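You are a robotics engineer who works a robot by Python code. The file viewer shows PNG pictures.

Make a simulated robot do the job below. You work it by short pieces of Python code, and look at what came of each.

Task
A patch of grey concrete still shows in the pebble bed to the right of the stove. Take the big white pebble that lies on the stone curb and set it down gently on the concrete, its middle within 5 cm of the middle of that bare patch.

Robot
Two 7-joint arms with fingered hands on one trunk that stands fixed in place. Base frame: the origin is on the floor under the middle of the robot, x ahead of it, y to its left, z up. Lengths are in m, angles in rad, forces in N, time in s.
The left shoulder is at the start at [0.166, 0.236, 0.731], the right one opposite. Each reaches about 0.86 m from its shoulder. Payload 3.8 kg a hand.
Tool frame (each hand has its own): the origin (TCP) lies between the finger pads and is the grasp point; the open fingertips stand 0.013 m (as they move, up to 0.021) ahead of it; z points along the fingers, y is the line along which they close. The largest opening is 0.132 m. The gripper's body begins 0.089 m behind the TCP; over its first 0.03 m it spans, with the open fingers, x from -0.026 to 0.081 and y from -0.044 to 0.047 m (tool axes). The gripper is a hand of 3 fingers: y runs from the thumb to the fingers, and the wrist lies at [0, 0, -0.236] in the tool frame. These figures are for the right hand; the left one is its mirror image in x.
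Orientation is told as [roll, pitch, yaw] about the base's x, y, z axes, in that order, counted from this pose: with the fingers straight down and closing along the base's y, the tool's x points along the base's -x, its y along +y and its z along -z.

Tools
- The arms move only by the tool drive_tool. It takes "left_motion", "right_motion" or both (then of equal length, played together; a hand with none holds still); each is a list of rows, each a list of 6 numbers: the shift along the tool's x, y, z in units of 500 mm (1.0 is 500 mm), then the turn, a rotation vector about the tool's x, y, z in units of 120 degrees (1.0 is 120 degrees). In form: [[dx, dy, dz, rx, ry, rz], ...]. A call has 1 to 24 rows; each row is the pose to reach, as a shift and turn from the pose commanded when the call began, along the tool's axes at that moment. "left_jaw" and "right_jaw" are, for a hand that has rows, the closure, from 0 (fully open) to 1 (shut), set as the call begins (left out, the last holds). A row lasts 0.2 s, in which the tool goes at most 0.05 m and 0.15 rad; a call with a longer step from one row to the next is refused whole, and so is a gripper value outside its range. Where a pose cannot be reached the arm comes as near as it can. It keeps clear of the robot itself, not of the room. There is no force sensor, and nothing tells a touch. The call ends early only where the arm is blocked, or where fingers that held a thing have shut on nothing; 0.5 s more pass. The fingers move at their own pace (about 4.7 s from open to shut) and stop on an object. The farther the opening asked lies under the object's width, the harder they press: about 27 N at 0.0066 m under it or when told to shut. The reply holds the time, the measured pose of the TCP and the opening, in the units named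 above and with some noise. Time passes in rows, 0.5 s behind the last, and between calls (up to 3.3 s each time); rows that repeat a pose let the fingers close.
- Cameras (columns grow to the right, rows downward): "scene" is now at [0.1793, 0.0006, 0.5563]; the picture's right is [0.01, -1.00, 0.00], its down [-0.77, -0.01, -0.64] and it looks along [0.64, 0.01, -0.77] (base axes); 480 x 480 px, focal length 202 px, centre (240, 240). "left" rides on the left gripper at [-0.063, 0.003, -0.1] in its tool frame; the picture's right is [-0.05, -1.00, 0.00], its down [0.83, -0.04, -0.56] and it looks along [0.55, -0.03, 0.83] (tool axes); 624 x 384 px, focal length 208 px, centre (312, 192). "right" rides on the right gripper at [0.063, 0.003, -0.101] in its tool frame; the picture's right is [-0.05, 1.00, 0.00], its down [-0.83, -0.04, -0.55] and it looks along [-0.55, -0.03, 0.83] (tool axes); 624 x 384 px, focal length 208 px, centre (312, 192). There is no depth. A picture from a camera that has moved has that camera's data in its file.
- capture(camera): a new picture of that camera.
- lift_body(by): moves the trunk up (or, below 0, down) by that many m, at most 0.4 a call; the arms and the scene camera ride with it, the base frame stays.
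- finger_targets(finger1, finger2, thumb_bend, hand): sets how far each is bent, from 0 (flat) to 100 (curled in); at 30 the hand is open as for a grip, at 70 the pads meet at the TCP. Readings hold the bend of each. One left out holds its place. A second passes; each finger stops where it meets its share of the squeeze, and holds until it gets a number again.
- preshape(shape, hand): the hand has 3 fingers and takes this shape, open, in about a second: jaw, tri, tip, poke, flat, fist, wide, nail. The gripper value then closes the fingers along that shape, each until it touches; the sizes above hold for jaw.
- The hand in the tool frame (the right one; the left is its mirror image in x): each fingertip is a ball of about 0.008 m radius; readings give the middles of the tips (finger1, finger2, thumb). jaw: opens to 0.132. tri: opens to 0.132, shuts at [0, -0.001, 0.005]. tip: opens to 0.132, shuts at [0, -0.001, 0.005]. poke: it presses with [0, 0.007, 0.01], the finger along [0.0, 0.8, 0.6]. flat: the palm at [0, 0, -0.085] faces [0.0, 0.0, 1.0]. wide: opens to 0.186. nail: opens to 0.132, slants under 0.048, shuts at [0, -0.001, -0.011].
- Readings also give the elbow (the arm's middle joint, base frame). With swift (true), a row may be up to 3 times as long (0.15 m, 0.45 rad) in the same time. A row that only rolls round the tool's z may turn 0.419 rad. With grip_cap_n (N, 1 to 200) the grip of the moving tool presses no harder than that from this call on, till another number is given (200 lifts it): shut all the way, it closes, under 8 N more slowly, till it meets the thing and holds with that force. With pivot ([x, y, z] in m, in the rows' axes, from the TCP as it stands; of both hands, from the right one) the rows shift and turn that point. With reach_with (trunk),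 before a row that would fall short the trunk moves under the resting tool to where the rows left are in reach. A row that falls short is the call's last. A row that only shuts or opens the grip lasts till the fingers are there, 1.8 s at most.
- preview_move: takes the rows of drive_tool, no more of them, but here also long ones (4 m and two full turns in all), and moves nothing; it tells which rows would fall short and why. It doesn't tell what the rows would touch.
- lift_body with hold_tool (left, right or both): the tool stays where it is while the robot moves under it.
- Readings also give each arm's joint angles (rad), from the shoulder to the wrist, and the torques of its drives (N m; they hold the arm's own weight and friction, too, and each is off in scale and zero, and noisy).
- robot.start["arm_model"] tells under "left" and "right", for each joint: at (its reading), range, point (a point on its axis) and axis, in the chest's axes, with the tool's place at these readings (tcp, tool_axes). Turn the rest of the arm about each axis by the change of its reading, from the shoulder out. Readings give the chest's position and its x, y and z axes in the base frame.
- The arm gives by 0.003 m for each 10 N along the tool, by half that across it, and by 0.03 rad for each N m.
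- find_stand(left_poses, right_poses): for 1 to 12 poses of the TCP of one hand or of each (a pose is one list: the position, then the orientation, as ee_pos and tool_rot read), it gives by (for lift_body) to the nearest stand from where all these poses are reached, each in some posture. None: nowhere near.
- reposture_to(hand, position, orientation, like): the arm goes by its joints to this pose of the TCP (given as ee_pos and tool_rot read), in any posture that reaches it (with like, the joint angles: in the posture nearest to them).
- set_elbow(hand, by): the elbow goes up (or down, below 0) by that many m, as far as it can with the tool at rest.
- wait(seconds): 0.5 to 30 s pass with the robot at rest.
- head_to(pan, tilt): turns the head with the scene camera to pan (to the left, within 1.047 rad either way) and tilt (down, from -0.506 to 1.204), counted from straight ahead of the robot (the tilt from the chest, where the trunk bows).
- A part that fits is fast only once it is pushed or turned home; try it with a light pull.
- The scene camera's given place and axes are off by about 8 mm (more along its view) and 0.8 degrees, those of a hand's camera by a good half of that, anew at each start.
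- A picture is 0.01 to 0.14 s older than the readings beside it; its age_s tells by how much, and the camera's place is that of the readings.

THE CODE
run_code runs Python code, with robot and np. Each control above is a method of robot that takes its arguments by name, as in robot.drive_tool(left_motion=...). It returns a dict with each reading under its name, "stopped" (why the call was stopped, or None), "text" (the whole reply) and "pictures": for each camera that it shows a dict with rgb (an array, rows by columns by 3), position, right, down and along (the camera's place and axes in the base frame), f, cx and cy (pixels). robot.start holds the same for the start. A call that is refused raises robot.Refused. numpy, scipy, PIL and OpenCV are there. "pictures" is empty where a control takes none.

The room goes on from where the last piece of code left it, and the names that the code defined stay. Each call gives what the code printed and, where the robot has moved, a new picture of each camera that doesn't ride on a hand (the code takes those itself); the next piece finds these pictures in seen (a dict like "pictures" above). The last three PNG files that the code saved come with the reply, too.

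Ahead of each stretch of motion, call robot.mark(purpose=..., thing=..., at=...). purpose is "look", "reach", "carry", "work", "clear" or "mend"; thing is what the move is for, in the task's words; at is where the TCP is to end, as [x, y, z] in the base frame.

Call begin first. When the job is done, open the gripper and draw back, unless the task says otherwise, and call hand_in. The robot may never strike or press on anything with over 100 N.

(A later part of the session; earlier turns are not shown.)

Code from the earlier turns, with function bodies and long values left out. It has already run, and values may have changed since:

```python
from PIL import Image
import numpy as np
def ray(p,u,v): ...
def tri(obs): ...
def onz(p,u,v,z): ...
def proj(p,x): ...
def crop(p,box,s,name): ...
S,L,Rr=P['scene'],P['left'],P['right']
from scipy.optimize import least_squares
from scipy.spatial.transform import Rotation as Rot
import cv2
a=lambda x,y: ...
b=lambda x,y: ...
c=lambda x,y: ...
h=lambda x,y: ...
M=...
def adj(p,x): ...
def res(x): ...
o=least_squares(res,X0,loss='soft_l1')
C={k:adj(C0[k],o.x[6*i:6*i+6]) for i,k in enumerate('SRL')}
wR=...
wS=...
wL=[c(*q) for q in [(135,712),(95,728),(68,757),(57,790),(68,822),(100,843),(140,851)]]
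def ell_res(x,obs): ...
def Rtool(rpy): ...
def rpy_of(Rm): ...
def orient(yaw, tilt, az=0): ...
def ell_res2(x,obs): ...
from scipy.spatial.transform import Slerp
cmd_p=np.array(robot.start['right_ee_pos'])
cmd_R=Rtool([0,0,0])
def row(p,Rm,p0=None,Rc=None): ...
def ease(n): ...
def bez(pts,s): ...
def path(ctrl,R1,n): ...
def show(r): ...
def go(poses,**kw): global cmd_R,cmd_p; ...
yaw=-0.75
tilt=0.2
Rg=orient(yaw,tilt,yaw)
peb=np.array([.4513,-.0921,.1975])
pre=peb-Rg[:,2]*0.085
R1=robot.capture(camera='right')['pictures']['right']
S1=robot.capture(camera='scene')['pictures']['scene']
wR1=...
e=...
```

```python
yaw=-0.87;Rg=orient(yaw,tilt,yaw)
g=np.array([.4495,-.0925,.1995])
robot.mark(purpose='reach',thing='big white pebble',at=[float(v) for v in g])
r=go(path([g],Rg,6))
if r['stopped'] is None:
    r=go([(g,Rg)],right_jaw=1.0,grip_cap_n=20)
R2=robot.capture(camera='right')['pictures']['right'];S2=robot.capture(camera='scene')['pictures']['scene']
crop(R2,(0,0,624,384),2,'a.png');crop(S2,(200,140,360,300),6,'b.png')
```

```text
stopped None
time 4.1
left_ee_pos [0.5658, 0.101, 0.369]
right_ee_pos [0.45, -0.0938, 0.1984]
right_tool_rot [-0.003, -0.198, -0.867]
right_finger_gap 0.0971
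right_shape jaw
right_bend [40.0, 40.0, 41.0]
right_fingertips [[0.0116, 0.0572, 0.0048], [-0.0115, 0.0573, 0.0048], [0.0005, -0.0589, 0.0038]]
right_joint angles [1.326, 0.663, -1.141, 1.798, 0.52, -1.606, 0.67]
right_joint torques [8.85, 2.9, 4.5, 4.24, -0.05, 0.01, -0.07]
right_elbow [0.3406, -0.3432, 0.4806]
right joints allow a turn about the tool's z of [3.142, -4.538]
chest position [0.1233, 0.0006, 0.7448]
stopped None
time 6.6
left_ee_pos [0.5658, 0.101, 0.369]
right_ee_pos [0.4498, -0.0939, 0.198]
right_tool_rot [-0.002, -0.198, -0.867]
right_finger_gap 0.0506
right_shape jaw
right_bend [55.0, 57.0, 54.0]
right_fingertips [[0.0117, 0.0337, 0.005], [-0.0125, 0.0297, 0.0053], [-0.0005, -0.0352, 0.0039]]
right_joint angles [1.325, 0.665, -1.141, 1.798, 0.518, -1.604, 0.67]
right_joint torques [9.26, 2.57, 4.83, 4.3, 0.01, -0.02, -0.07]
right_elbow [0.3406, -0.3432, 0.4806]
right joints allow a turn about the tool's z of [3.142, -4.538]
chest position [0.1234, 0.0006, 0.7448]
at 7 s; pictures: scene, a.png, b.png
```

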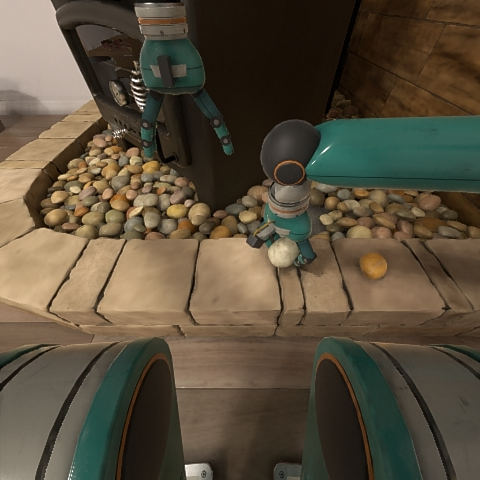

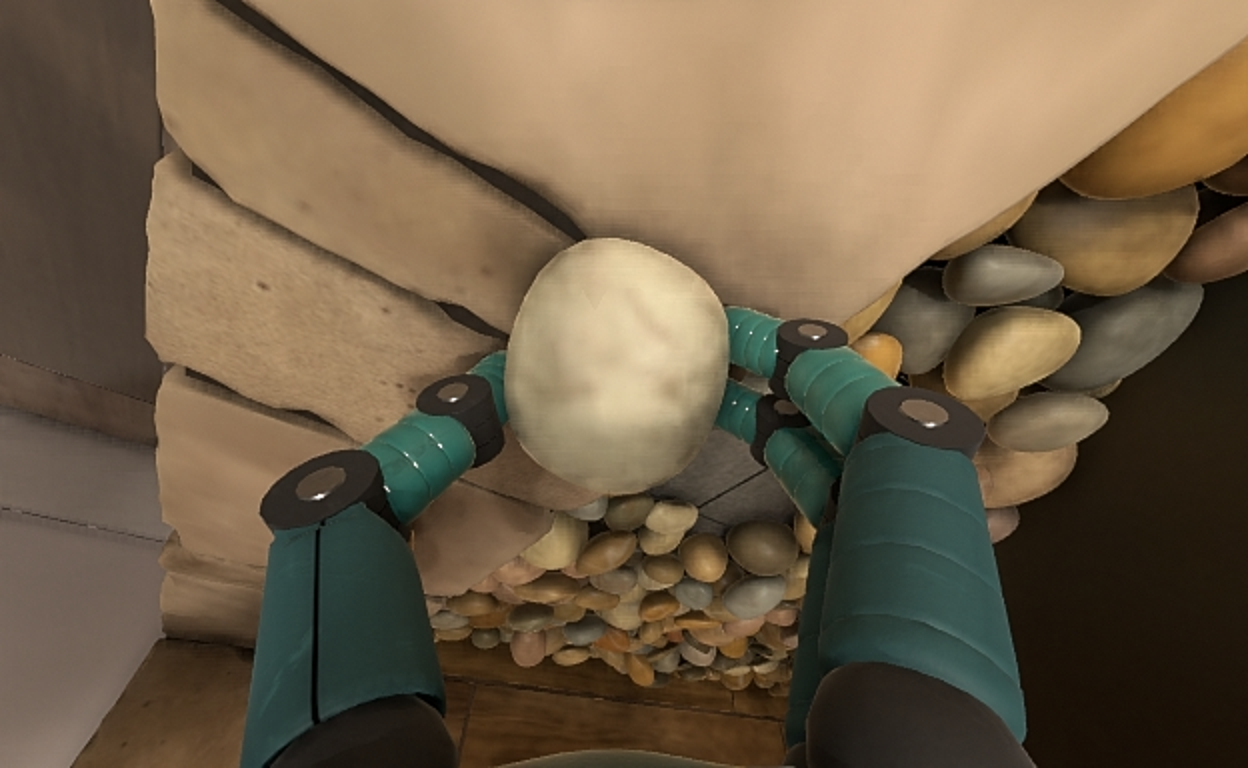

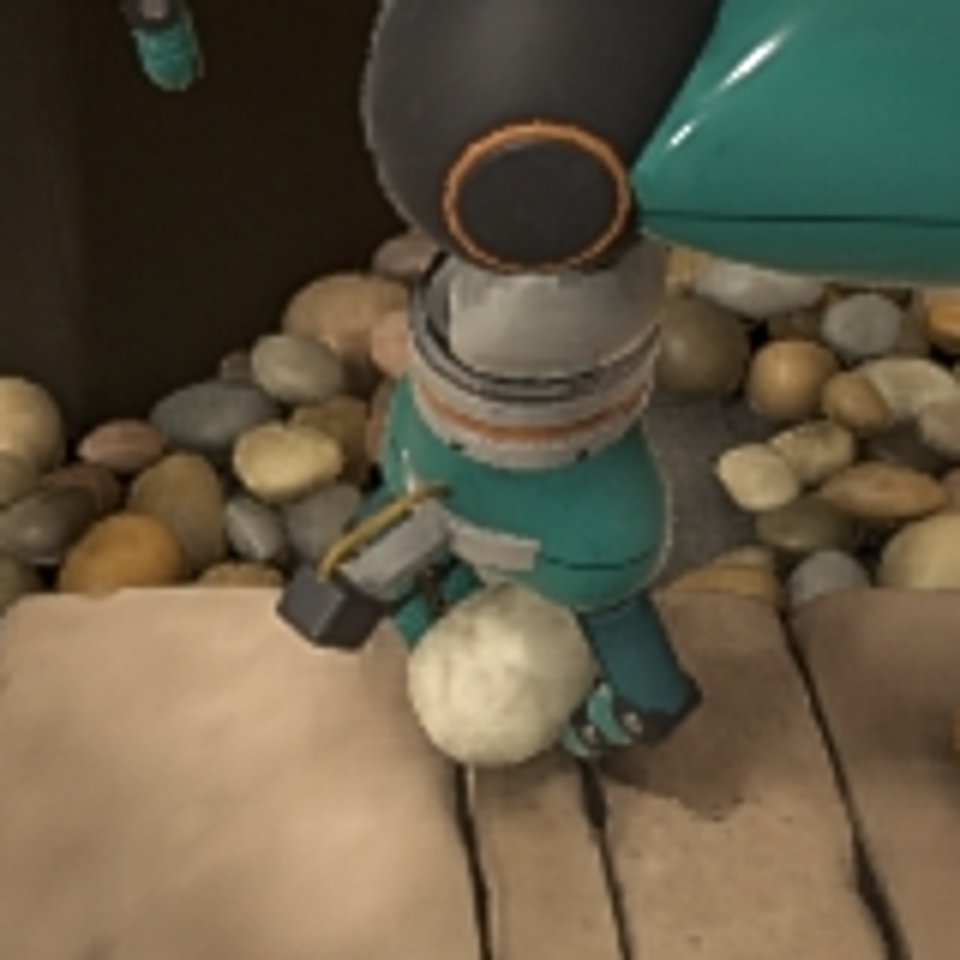

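```python
yp=-0.1;Rp=orient(yp,tilt,yp)
place=np.array([.640,-.176,.129])
above=place+[-.005,0,.05]
poses=path([g+[0,0,.10],above+[-.03,.01,.13],above],Rp,16)
# keep the hand unturned until the pebble is off the curb
sl=Slerp([0,1],Rot.from_matrix([Rg,Rp]))
poses=[(p,sl(np.clip((s-.08)/.85,0,1)).as_matrix()) for (p,_),s in zip(poses,ease(16))]
print(np.array([p for p,_ in poses]).round(3))
pv=robot.preview_move(right_motion=[row(*q) for q in poses]+[row(place-[0,0,.005],Rp)])['text'];print(pv)
if pv.startswith('every'):
    robot.mark(purpose='carry',thing='big white pebble',at=[float(v) for v in place])
    r=go(poses)
    R3=robot.capture(camera='right')['pictures']['right'];S3=robot.capture(camera='scene')['pictures']['scene'];L3=robot.capture(camera='left')['pictures']['left']
    crop(R3,(0,0,624,384),2,'a.png');crop(S3,(240,150,360,270),8,'b.png');crop(L3,(390,0,624,230),4,'c.png')
```

```text
[[ 0.45  -0.093  0.202]
 [ 0.45  -0.093  0.211]
 [ 0.453 -0.094  0.223]
 [ 0.459 -0.097  0.237]
 [ 0.469 -0.102  0.252]
 [ 0.486 -0.109  0.265]
 [ 0.507 -0.119  0.273]
 [ 0.531 -0.13   0.275]
 [ 0.556 -0.142  0.271]
 [ 0.58  -0.153  0.261]
 [ 0.599 -0.161  0.246]
 [ 0.615 -0.168  0.227]
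 [ 0.625 -0.172  0.209]
 [ 0.631 -0.175  0.193]
 [ 0.634 -0.176  0.183]
 [ 0.635 -0.176  0.179]]
every row is in reach
right fingertips at the last pose, as now bent (base frame): [[0.633, -0.143, 0.116], [0.656, -0.148, 0.121], [0.638, -0.211, 0.12]]
stopped stopped in row 3 (right hand): the held thing left the tool; the commanded pose is now the measured one
time 7.4
left_ee_pos [0.5658, 0.101, 0.369]
right_ee_pos [0.4511, -0.0939, 0.2118]
right_tool_rot [-0.002, -0.198, -0.867]
right_finger_gap 0.0156
right_shape jaw
right_bend [71.0, 73.0, 67.0]
right_fingertips [[0.0118, 0.0067, 0.0007], [-0.012, 0.0045, -0.0007], [0.0008, -0.0064, -0.0021]]
right_joint angles [1.335, 0.675, -1.126, 1.834, 0.534, -1.637, 0.674]
right_joint torques [9.35, 2.26, 4.35, 4.4, 0.31, -0.14, -0.05]
right_elbow [0.3446, -0.3429, 0.4826]
right joints allow a turn about the tool's z of [3.142, -4.538]
chest position [0.1233, 0.0006, 0.7448]
at 8 s; pictures: scene, a.png, b.png, c.png
```

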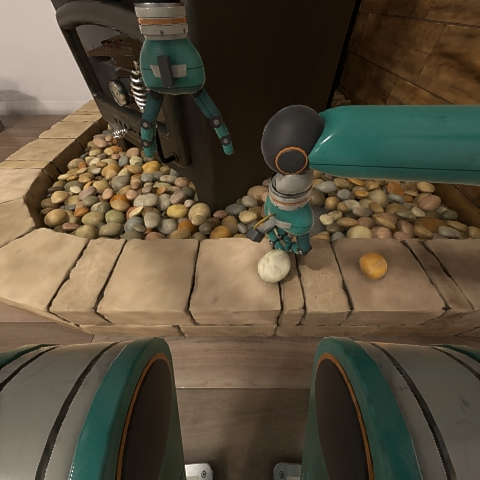

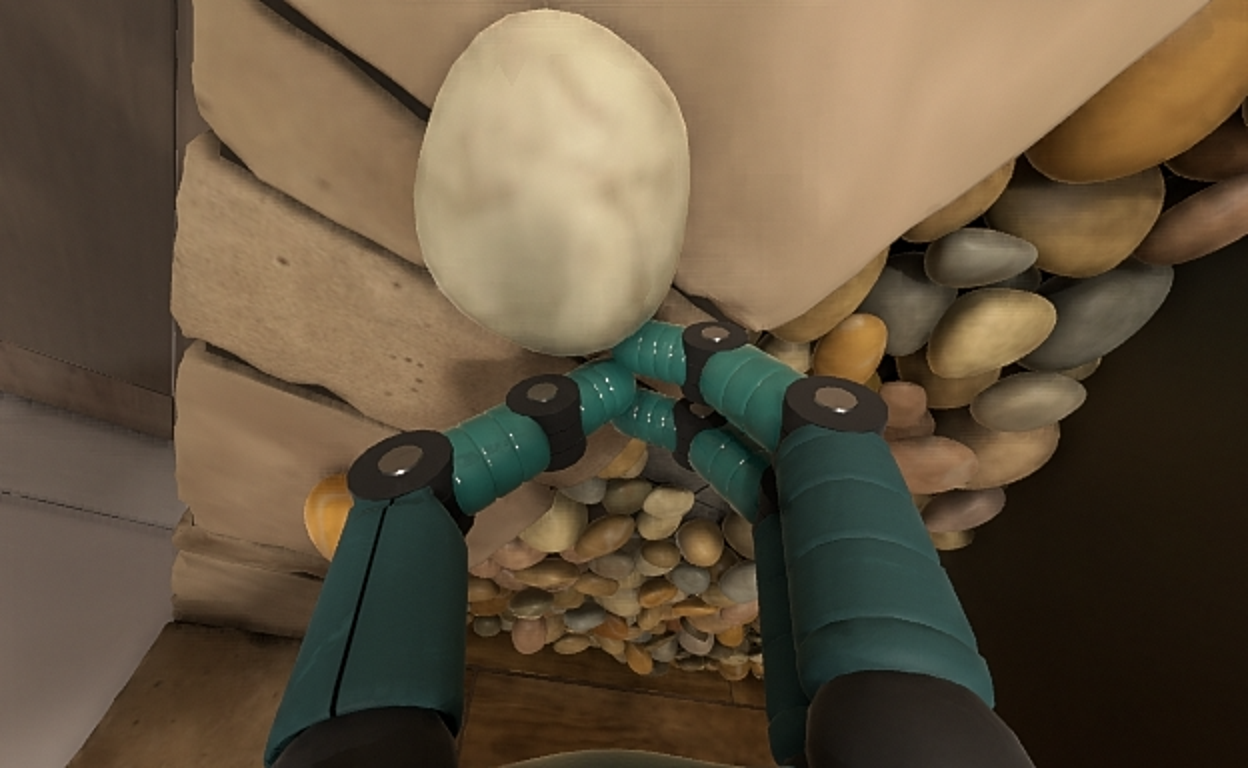

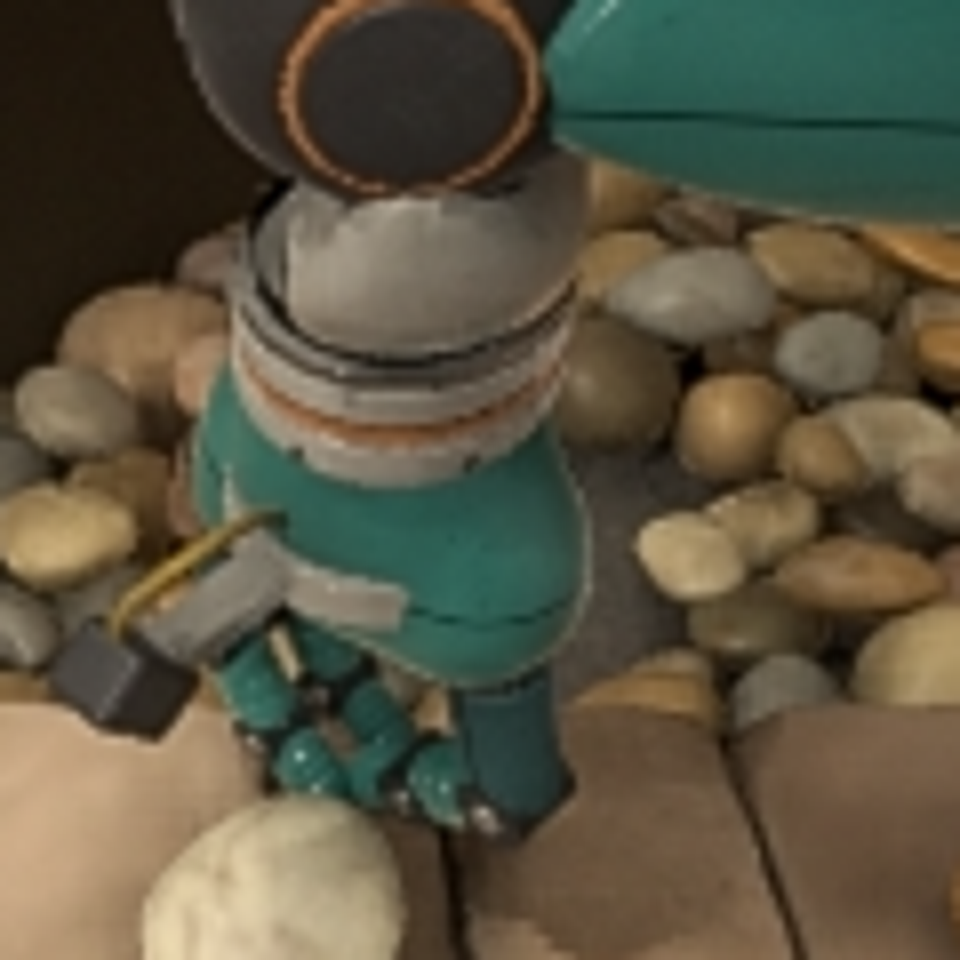

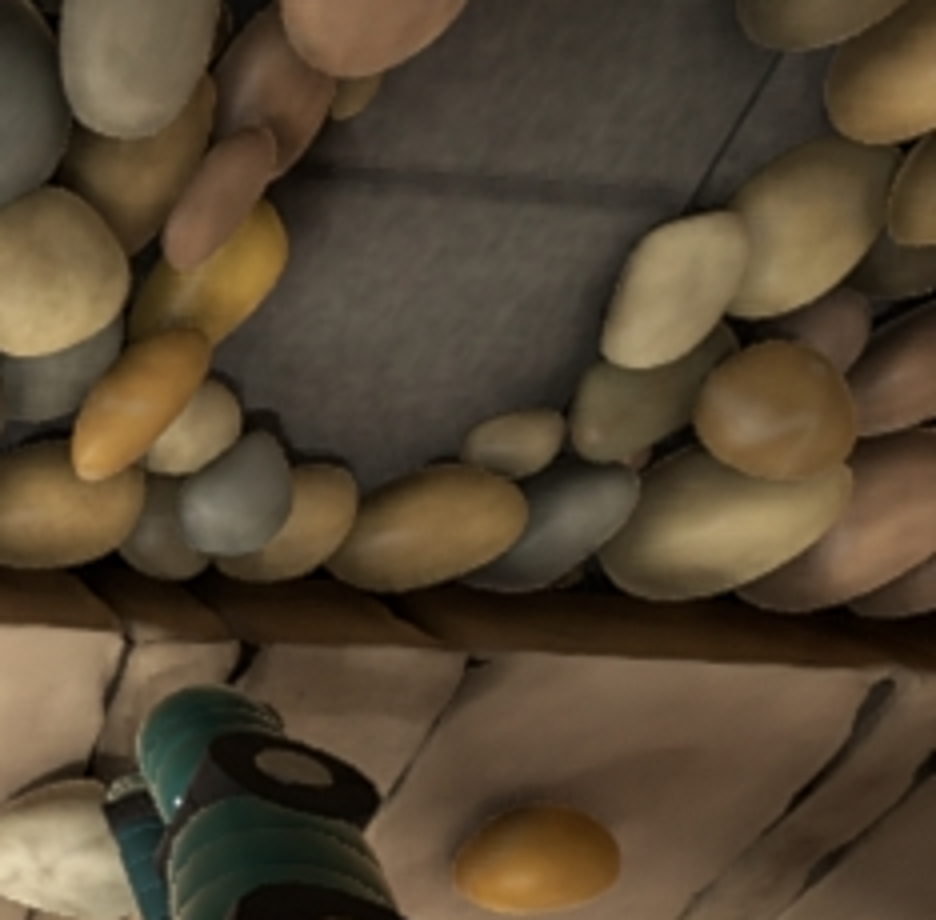

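```python
rr=robot.capture(camera='right');R4=rr['pictures']['right'];S4=robot.capture(camera='scene')['pictures']['scene'];L4=robot.capture(camera='left')['pictures']['left']
print(rr['text'],S4['position'],R4['position'])
crop(R4,(180,0,380,200),5,'a.png');crop(S4,(245,225,325,305),12,'b.png');crop(L4,(365,170,465,250),10,'c.png')
```

```text
taken [0.1793 0.0007 0.5562] [ 0.4007 -0.0309  0.298 ]
at 8 s; pictures: a.png, b.png, c.png
```

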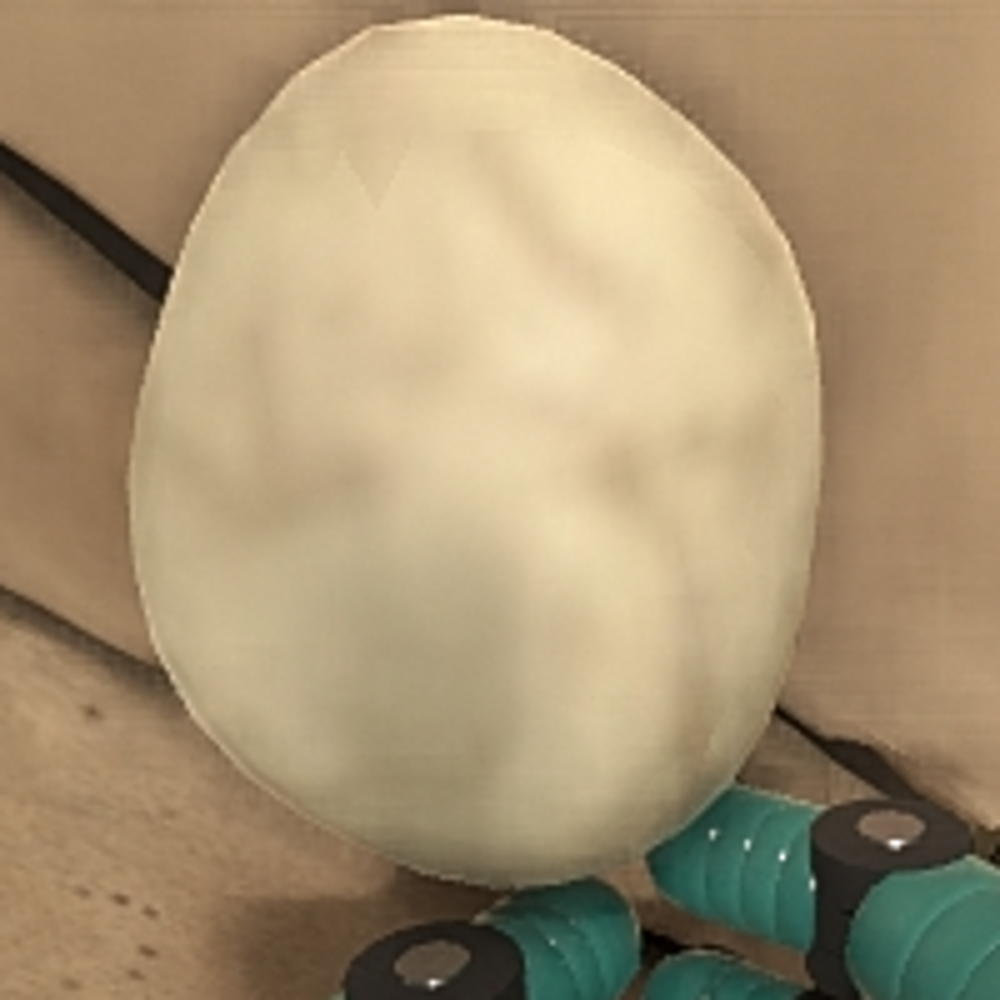

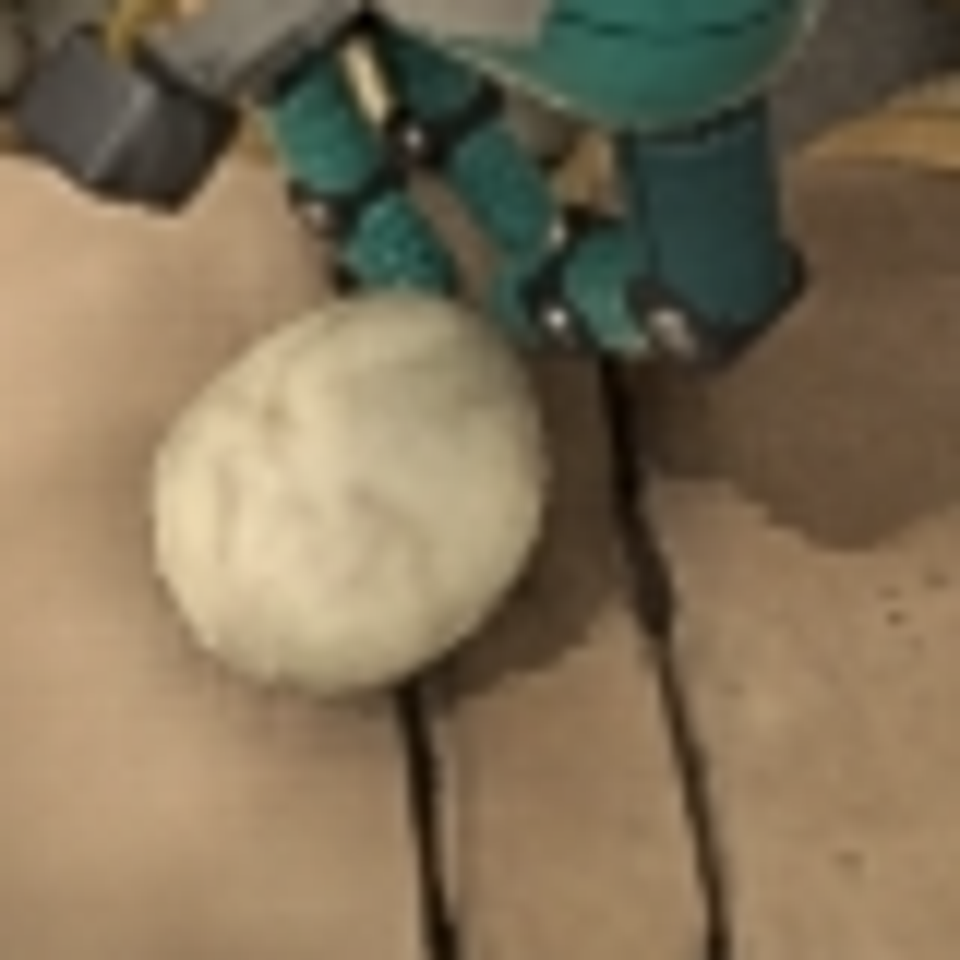

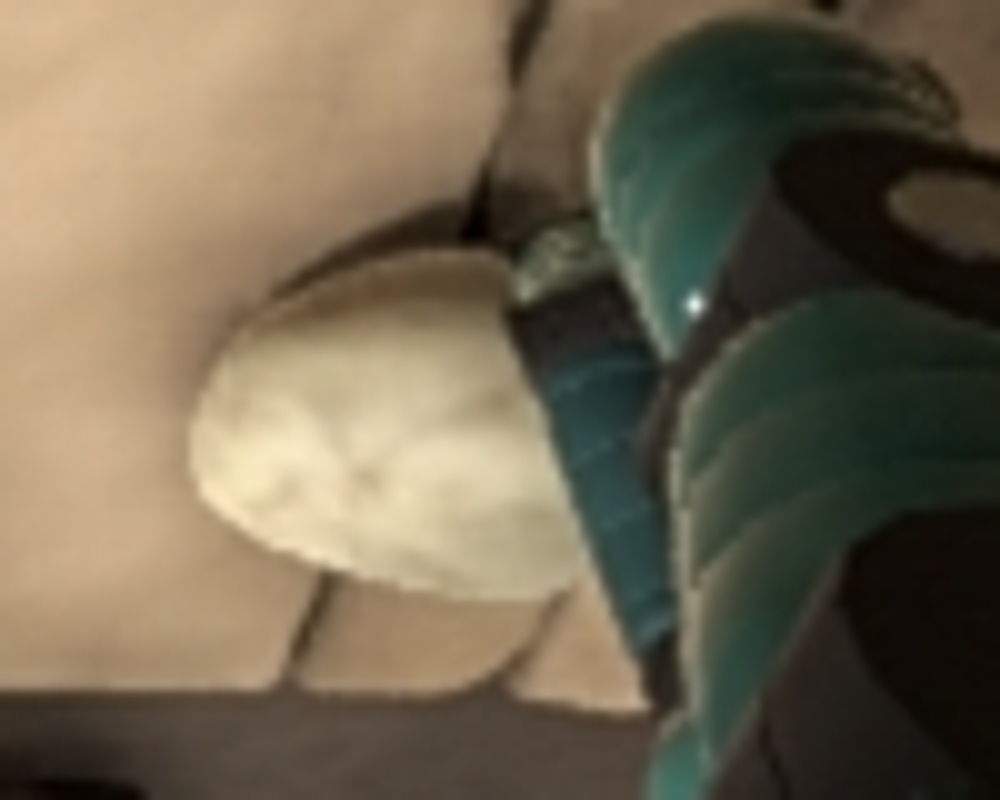

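```python
wR4=[(180+x/5,y/5) for x,y in [(460,14),(550,28),(640,80),(720,152),(785,240),(815,330),(822,440),(815,560),(790,680),(745,770),(620,865),(510,888),(400,866),(290,812),(205,735),(152,640),(128,500),(145,370),(178,255),(230,150),(300,72),(372,27)]]
wS4=[(245+x/12,225+y/12) for x,y in [(400,292),(470,312),(525,370),(546,470),(525,560),(470,635),(400,680),(330,695),(250,680),(185,625),(153,530),(170,440),(235,365),(310,315)]]
wL4=[(365+x/10,170+y/10) for x,y in [(500,255),(430,248),(350,268),(270,308),(215,370),(190,445),(205,500),(270,548),(350,578),(440,597),(520,598),(570,585)]]
wR2=[h(*q) for q in [(606,237),(650,247),(695,272),(722,305),(729,350),(722,402),(702,450),(668,481),(620,494),(572,484),(530,457),(508,415),(505,370),(513,320),(535,277),(570,246)]]
SC=adj(S4,o.x[:6]);LC=adj(L4,o.x[12:18])
e2=least_squares(ell_res2,[.42,-.07,.197,.037,.03,.023,-.9,0,0],args=([(R4,wR4),(SC,wS4),(LC,wL4)],),x_scale=[.01]*6+[1]*3);print(e2.x.round(4),e2.fun.round(1))
# tangent planes
def planes(p,w,closed=True):
    D=np.array([ray(p,*q)[1] for q in w]);m=D.mean(0);out=[]
    n=len(D)
    for i in range(n) if closed else range(1,n-1):
        t1=D[(i+1)%n]-D[i];t0=D[i]-D[i-1]
        t=t1/np.linalg.norm(t1)**2+t0/np.linalg.norm(t0)**2
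        nn=np.cross(D[i],t);nn/=np.linalg.norm(nn)
        if nn@m>0:nn=-nn
        out.append(np.r_[nn,nn@p['position']])
    return np.array(out)
import itertools
def basis(N):
    x,y,z=N.T
    return np.stack([x**i*y**j*z**k for d in (2,3) for i in range(d+1) for j in range(d+1-i) for k in [d-i-j]],1)
V0=[planes(C['R'],wR),planes(C['S'],wS),planes(C['L'],wL,False),planes(R1,wR1)]
V1=[planes(R4,wR4),planes(SC,wS4),planes(LC,wL4,False)]
V2=planes(R2,wR2)
c0=np.array([.450,-.093,.199])
def hfun(x,N):
    Rz=Rot.from_euler('z',-.9).as_matrix();Nl=N@Rz
    return np.linalg.norm(Nl*[.036,.030,.022],axis=1)+basis(Nl)@x[:16]
def sres(x):
    r=[x[:16]/0.006];dS=x[19:22];dL=x[22:25]
    for V,d,s in zip(V0,[0*dS,dS,dL,0*dS],[.0012,.001,.001,.0005]):
        N=V[:,:3];r.append((hfun(x,N)+N@c0-V[:,3]-N@d)/s)
    c1=np.r_[x[16:18],c0[2]];Ry=Rot.from_euler('z',x[18]).as_matrix()
    for V,d,s in zip(V1,[0*dS,dS,dL],[.0004,.001,.001]):
        N=V[:,:3];r.append((hfun(x,N@Ry)+N@c1-V[:,3]-N@d)/s)
    N=V2[:,:3];r.append((hfun(x,N@Rot.from_rotvec(x[28:31]).as_matrix())+N@(c0+x[25:28])-V2[:,3])/.0004)
    r+= [dS/.003,dL/.002,x[25:28]/.005,x[28:31]/.15,[(c0[2]-hfun(x,np.array([[0,0,-1.]]))[0]-.176)/.002]]
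    return np.concatenate(r)
x0=np.zeros(31);x0[16:18]=[.42,-.07]
f=least_squares(sres,x0,x_scale=[.01]*18+[1]+[.01]*9+[1]*3);print(f.x[16:].round(4),f.fun.std())
from scipy.spatial import HalfspaceIntersection,ConvexHull
i=np.arange(3000)+.5;ph=np.arccos(1-2*i/3000);th=np.pi*(1+5**.5)*i;NN=np.c_[np.cos(th)*np.sin(ph),np.sin(th)*np.sin(ph),np.cos(ph)]
HH=hfun(f.x,NN);PV=HalfspaceIntersection(np.c_[NN,-HH],np.zeros(3)).intersections
hull=ConvexHull(PV);T=PV[hull.simplices];vv=np.abs(np.linalg.det(T))/6;com=(T.sum(1)/4*vv[:,None]).sum(0)/vv.sum();print('com',com,vv.sum(),PV.min(0),PV.max(0))
Rm=Rtool([-0.002,-0.198,-0.867]);tcp=np.array([0.4498,-0.0939,0.198]);Rh=Rot.from_rotvec(f.x[28:31]).as_matrix()
for t in [[0.0117,0.0337,0.005],[-0.0125,0.0297,0.0053],[-0.0005,-0.0352,0.0039]]:
    q=Rh.T@(tcp+Rm@t-c0-f.x[25:28]);d=NN@q-HH;k=d.argmax();print(d[k].round(4),(Rm.T@Rh@NN[k]).round(2))
print('com in tool',Rm.T@(c0+f.x[25:28]+com-tcp))
img=np.full((500,1500,3),255,np.uint8);Pl=PV@Rot.from_euler('z',-.9).as_matrix()
for j,(u,v) in enumerate([(0,1),(0,2),(1,2)]):
    q=np.c_[250+500*j+Pl[:,u]*5000,250-Pl[:,v]*5000].astype(np.int32);cv2.polylines(img,[cv2.convexHull(q)],True,(0,0,0),2);cv2.drawMarker(img,(250+500*j,250),(255,0,0),0,480)
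Image.fromarray(img).save('a.png')
```

```text
[ 0.4137 -0.0692  0.1986  0.037   0.0312  0.0257 -0.9942 -0.2163 -0.5451] [-1.  -1.2 -1.6 -1.4 -0.7 -0.7 -1.6 -1.6 -0.5  0.2 -0.2 -0.3 -0.2  1.
  2.2  2.4  1.4 -0.1 -0.7 -0.8 -0.8 -0.7  0.9 -0.2 -1.6 -2.3 -1.3 -0.3
  0.3  0.4  0.5  0.6  1.7  2.5  0.8  0.6  1.4  1.1 -0.7 -1.1 -0.5  2.1
  3.1  0.5 -1.7 -1.6 -0.5 -0.1 -0.6 -1.6]
[ 4.127e-01 -6.960e-02 -4.790e-02  1.800e-03 -3.000e-03 -2.500e-03
  9.000e-04 -3.500e-03  1.200e-03 -4.100e-03  1.200e-03 -3.000e-04
  3.530e-02  7.590e-02 -1.630e-02] 0.9225875370416514
com [ 0.00152732 -0.00120526  0.00085629] 0.00011417277524450382 [-0.03160396 -0.03151865 -0.02491409] [0.03475091 0.03207278 0.02821673]
0.0063 [0.2  0.96 0.21]
0.0032 [-0.31  0.94  0.11]
0.0043 [-0.13 -0.92  0.38]
com in tool [ 0.00186742 -0.00122874 -0.0019588 ]
at 8 s; pictures: a.png
```

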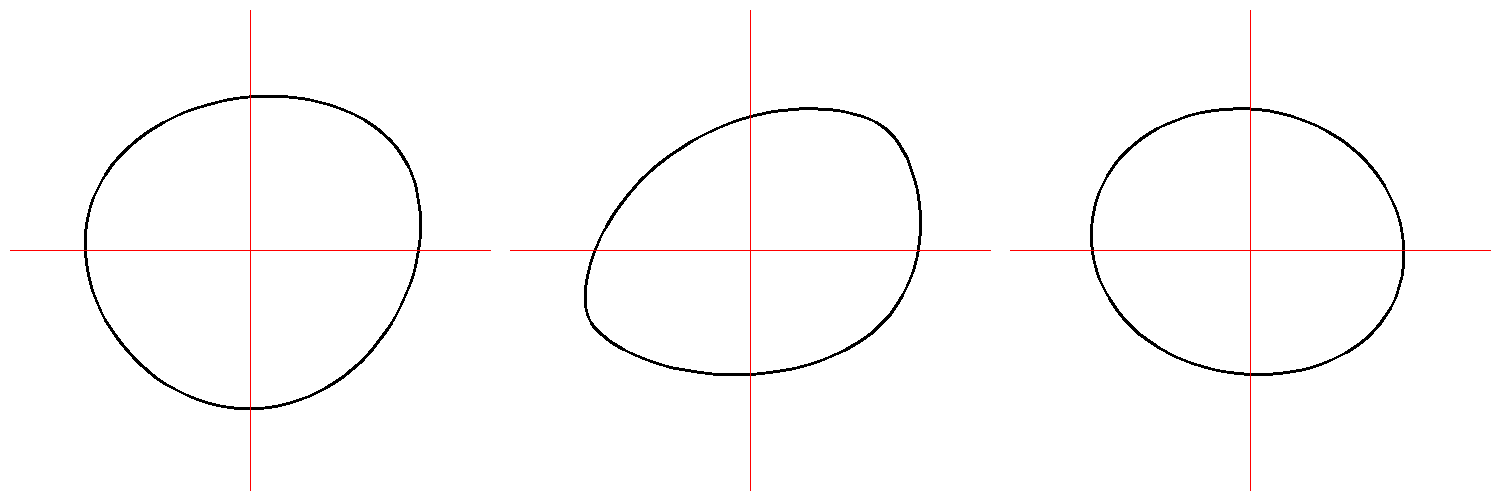

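```python
from PIL import ImageDraw
def overlay(p,tcp,rpy,tips,box,s,name):
    im=Image.fromarray(p['rgb']).crop(box);im=im.resize((im.width*s,im.height*s),Image.BICUBIC);d=ImageDraw.Draw(im)
    for t in tips:
        cc=np.array(tcp)+Rtool(rpy)@t
        q=np.array([(proj(p,cc+.008*n)-box[:2])*s for n in NN[::3]]).astype(np.float32);q=cv2.convexHull(q)[:,0]
        d.line([tuple(v) for v in q]+[tuple(q[0])],fill=(255,0,0))
    im.save(name)
overlay(R1,[0.4391,-0.0795,0.2802],[0.001,-0.203,-0.755],[[0.0116,0.0572,0.0048],[-0.0115,0.0573,0.0048],[0.0005,-0.0589,0.0038]],(170,80,450,240),5,'a.png')
overlay(R2,[0.4498,-0.0939,0.198],[-0.002,-0.198,-0.867],[[0.0117,0.0337,0.005],[-0.0125,0.0297,0.0053],[-0.0005,-0.0352,0.0039]],(120,100,420,260),5,'b.png')
overlay(R4,[0.4511,-0.0939,0.2118],[-0.002,-0.198,-0.867],[[0.0118,0.0067,0.0007],[-0.012,0.0045,-0.0007],[0.0008,-0.0064,-0.0021]],(120,80,420,240),5,'c.png')
print(R3['position'],R4['position'])
```

```text
[ 0.4005 -0.0307  0.298 ] [ 0.4007 -0.0309  0.298 ]
at 8 s; pictures: a.png, b.png, c.png
```

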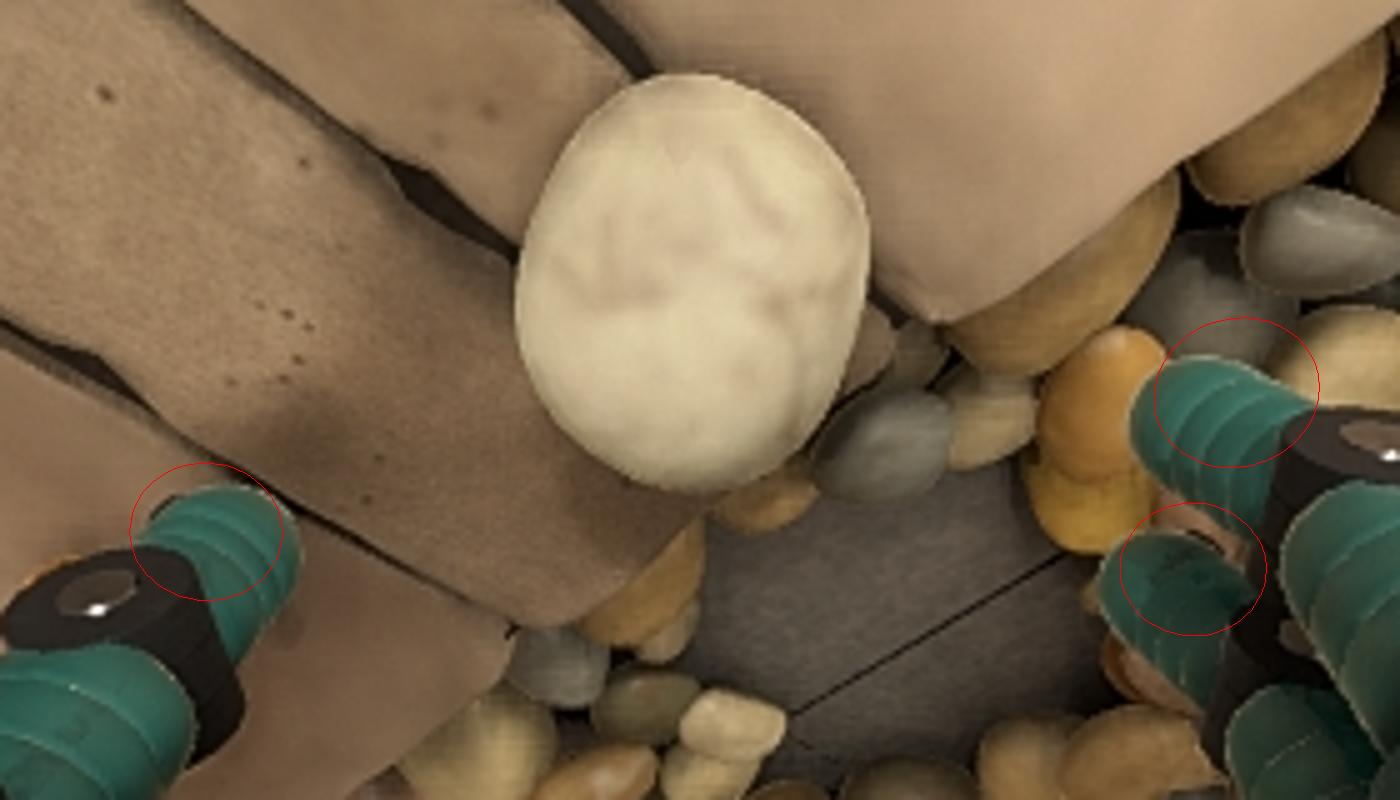

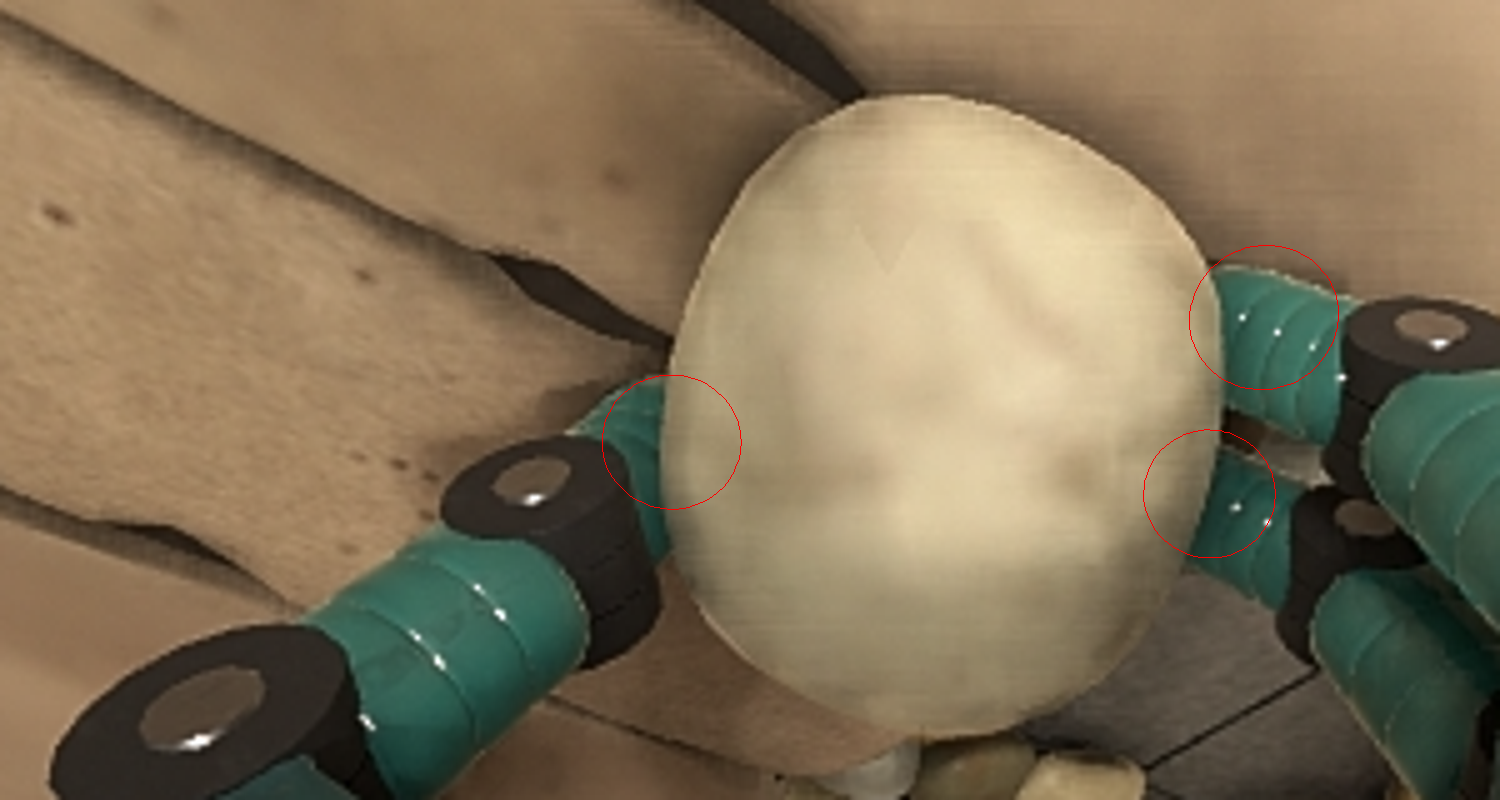

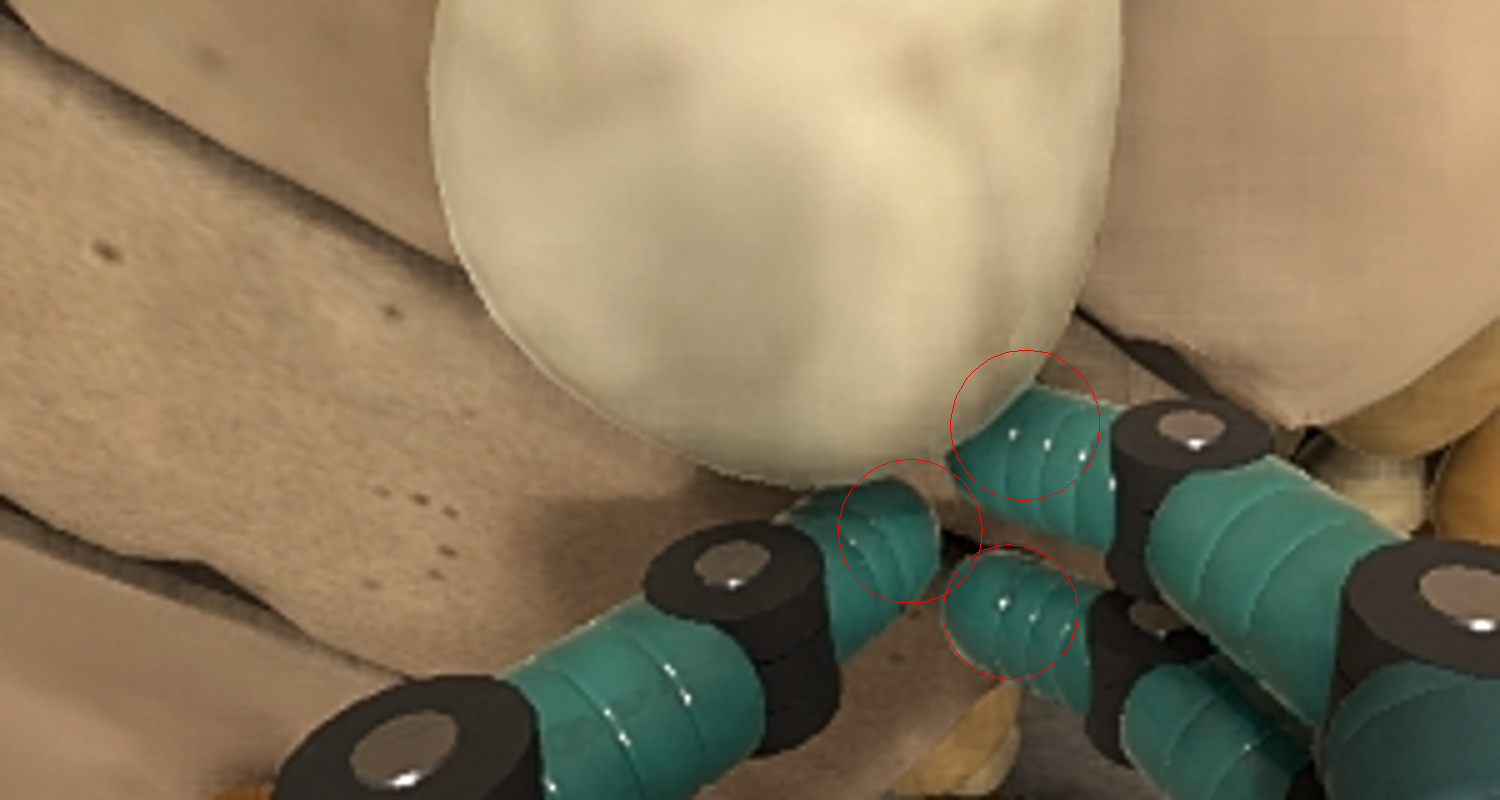

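```python
oa=lambda x,y:(170+x/5,80+y/5)
ob=lambda x,y:(120+x/5,100+y/5)
oc=lambda x,y:(120+x/5,80+y/5)
M2={k:dict(v) for k,v in M.items() if k not in('tanball','white','orngbig','biglight')}
M2['light'].update(R1=oa(732,723),R2=h(671,517),R4=h(668,504))
M2['dark'].update(R1=h(703,485),R2=h(762,547))
M2['grey'].update(R1=oa(883,446))
M2['bluegrey'].update(R1=h(695,526),R2=h(754,597))
M2['bg2'].update(R1=h(645,525),R2=h(692,596),R4=h(688,580))
M2.update(dA=dict(R1=oa(105,94),R2=ob(56,213),R4=oc(106,251)),
dB=dict(R1=oa(304,162),R2=ob(363,274),R4=oc(392,312)),
dC=dict(R1=oa(288,314),R2=ob(399,464),R4=oc(421,499),R=b(573,79),S=(245+893/12,225+616/12)),
dD=dict(R1=oa(490,110),R2=ob(615,177),R4=oc(210,58),R=b(810,90)),
dE=dict(R1=oa(298,359),R4=oc(448,551),R=b(537,115),S=(245+936/12,225+580/12)),
ball=dict(R1=h(656,492),R2=h(703,558),R4=h(699,542),R=b(146,910),S=a(736,267)),
gs=dict(R1=h(871,256),R2=h(1003,275),R4=h(981,257),L=h(763,199)),
cream=dict(R2=h(1012,353),R4=h(991,334),L=h(804,136),S=a(65,377)))
TP=dict(R=([0.4604,-0.282,0.4749],[0,0,0]),R1=([0.4391,-0.0795,0.2802],[0.001,-0.203,-0.755]),R2=([0.4498,-0.0939,0.198],[-0.002,-0.198,-0.867]),R4=([0.4511,-0.0939,0.2118],[-0.002,-0.198,-0.867]))
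PR=dict(R=Rr,R1=R1,R2=R2,R4=R4)
def camB(p):return np.c_[p['right'],p['down'],p['along']]
def adjc(p,x):
    B=camB(p);return adj(p,np.r_[B@x[:3],B@x[3:6]])
def cams(x):
    D={k:adjc(p,x[6:12]) for k,p in PR.items()};D['S']=adjc(S,x[:6]);D['L']=adjc(L,x[12:18]);return D
n2=list(M2);D0=cams(np.zeros(18))
X0=np.concatenate([np.zeros(18)]+[tri([(D0[k],*uv) for k,uv in M2[n].items()])[0] for n in n2])
sig=np.array([.006,.006,.012]+[.012]*3+([.003,.003,.006]+[.007]*3)*2)
tipobs=[('R1',[0.0118,0.0572,0.005],oa(1208,428)),('R1',[-0.0118,0.0573,0.005],oa(1168,595)),('R1',[0,-0.0585,0.004],oa(229,550))]
def res2(x,wt):
    D=cams(x);r=[x[:18]/sig]
    for j,n in enumerate(n2):
        for k,uv in M2[n].items(): r.append((proj(D[k],x[18+3*j:21+3*j])-uv)/(0.4 if n[0]=='d' and len(n)==2 else 0.7))
    for k,t,uv in tipobs:r.append(wt*(proj(D[k],np.array(TP[k][0])+Rtool(TP[k][1])@t)-uv)/1.5)
    return np.concatenate(r)
for wt in [0,1]:
    o2=least_squares(res2,X0,loss='soft_l1',args=(wt,),x_scale=.01);print(o2.x[:18].reshape(3,6).round(4),o2.fun[18:].std(),o2.fun[-6:].round(1))
    D=cams(o2.x)
    print({n:o2.x[18+3*j:21+3*j].round(4).tolist() for j,n in enumerate(n2) if n in('dA','dB','dC','dD','light','small','orange')})
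    for z in [.1,.11,.12]:
        print(z,onz(D['R'],*b(270,800),z),onz(D['R1'],*oa(795,714),z),onz(D['R2'],*ob(1150,768),z),onz(D['L'],*c(690,197),z))
    SC=adjc(S4,o2.x[:6]);LC=adjc(L4,o2.x[12:18])
    for obs in [[(D['R'],wR),(D['S'],wS),(D['L'],wL),(D['R1'],wR1)],[(D['R4'],wR4),(SC,wS4),(LC,wL4)]]:
        e2=least_squares(ell_res2,[.43,-.08,.2,.037,.03,.023,-.9,0,0],args=(obs,),x_scale=[.01]*6+[1]*3);print(e2.x.round(4),e2.fun.std())
```

```text
[[ 0.0011 -0.0091  0.0117 -0.0133  0.0013  0.0173]
 [ 0.0039  0.0024 -0.0032  0.016  -0.0144  0.0014]
 [ 0.0004  0.0005  0.003  -0.0025  0.001   0.0049]] 17.240451047129394 [-0. -0. -0. -0. -0. -0.]
{'orange': [0.4137, -0.2712, 0.195], 'light': [0.6201, -0.2561, 0.121], 'small': [0.565, -0.2361, 0.1145], 'dA': [0.355, -0.1414, 0.1816], 'dB': [0.3861, -0.1288, 0.1816], 'dC': [0.399, -0.1627, 0.1783], 'dD': [0.4047, -0.0991, 0.1771]}
0.1 [ 0.6518 -0.2369  0.1   ] [ 0.6541 -0.2519  0.1   ] [ 0.6543 -0.2534  0.1   ] [ 0.6479 -0.2633  0.1   ]
0.11 [ 0.6465 -0.2377  0.11  ] [ 0.6441 -0.2433  0.11  ] [ 0.6408 -0.2413  0.11  ] [ 0.6473 -0.2533  0.11  ]
0.12 [ 0.6412 -0.2385  0.12  ] [ 0.634  -0.2346  0.12  ] [ 0.6273 -0.2292  0.12  ] [ 0.6468 -0.2433  0.12  ]
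[ 0.4491 -0.0918  0.1992  0.0367  0.0314  0.0228 -0.9152 -0.0994 -0.4314] 0.7421897362340307
[ 0.4132 -0.0679  0.1997  0.0373  0.0319  0.0234 -0.9738 -0.1457 -0.4782] 1.027520682566501
[[ 0.0003 -0.005   0.009  -0.0111  0.0001  0.0153]
 [ 0.0024 -0.0009 -0.0042  0.013  -0.012   0.0011]
 [-0.0013  0.0011  0.0034 -0.0033  0.0003  0.0034]] 17.244874725029018 [-0.  -1.4  0.3 -0.6 -0.4  0.9]
{'orange': [0.4115, -0.2718, 0.1929], 'light': [0.6193, -0.2558, 0.1189], 'small': [0.5638, -0.2361, 0.1119], 'dA': [0.3528, -0.1403, 0.1802], 'dB': [0.3838, -0.1278, 0.1801], 'dC': [0.3967, -0.1628, 0.1757], 'dD': [0.4022, -0.0988, 0.1741]}
0.1 [ 0.6497 -0.237   0.1   ] [ 0.6517 -0.25    0.1   ] [ 0.6515 -0.251   0.1   ] [ 0.6471 -0.2606  0.1   ]
0.11 [ 0.6444 -0.2378  0.11  ] [ 0.6416 -0.2414  0.11  ] [ 0.6379 -0.2388  0.11  ] [ 0.6465 -0.2506  0.11  ]
0.12 [ 0.639  -0.2387  0.12  ] [ 0.6314 -0.2327  0.12  ] [ 0.6243 -0.2266  0.12  ] [ 0.6459 -0.2407  0.12  ]
[ 0.4469 -0.0913  0.1968  0.0369  0.0316  0.0229 -0.9064 -0.0966 -0.4251] 0.7838895342530431
[ 0.4107 -0.0671  0.1975  0.0374  0.0321  0.0239 -0.9717 -0.1332 -0.4704] 1.0244016770524007
at 8 s; pictures: none, as the robot has not moved
```

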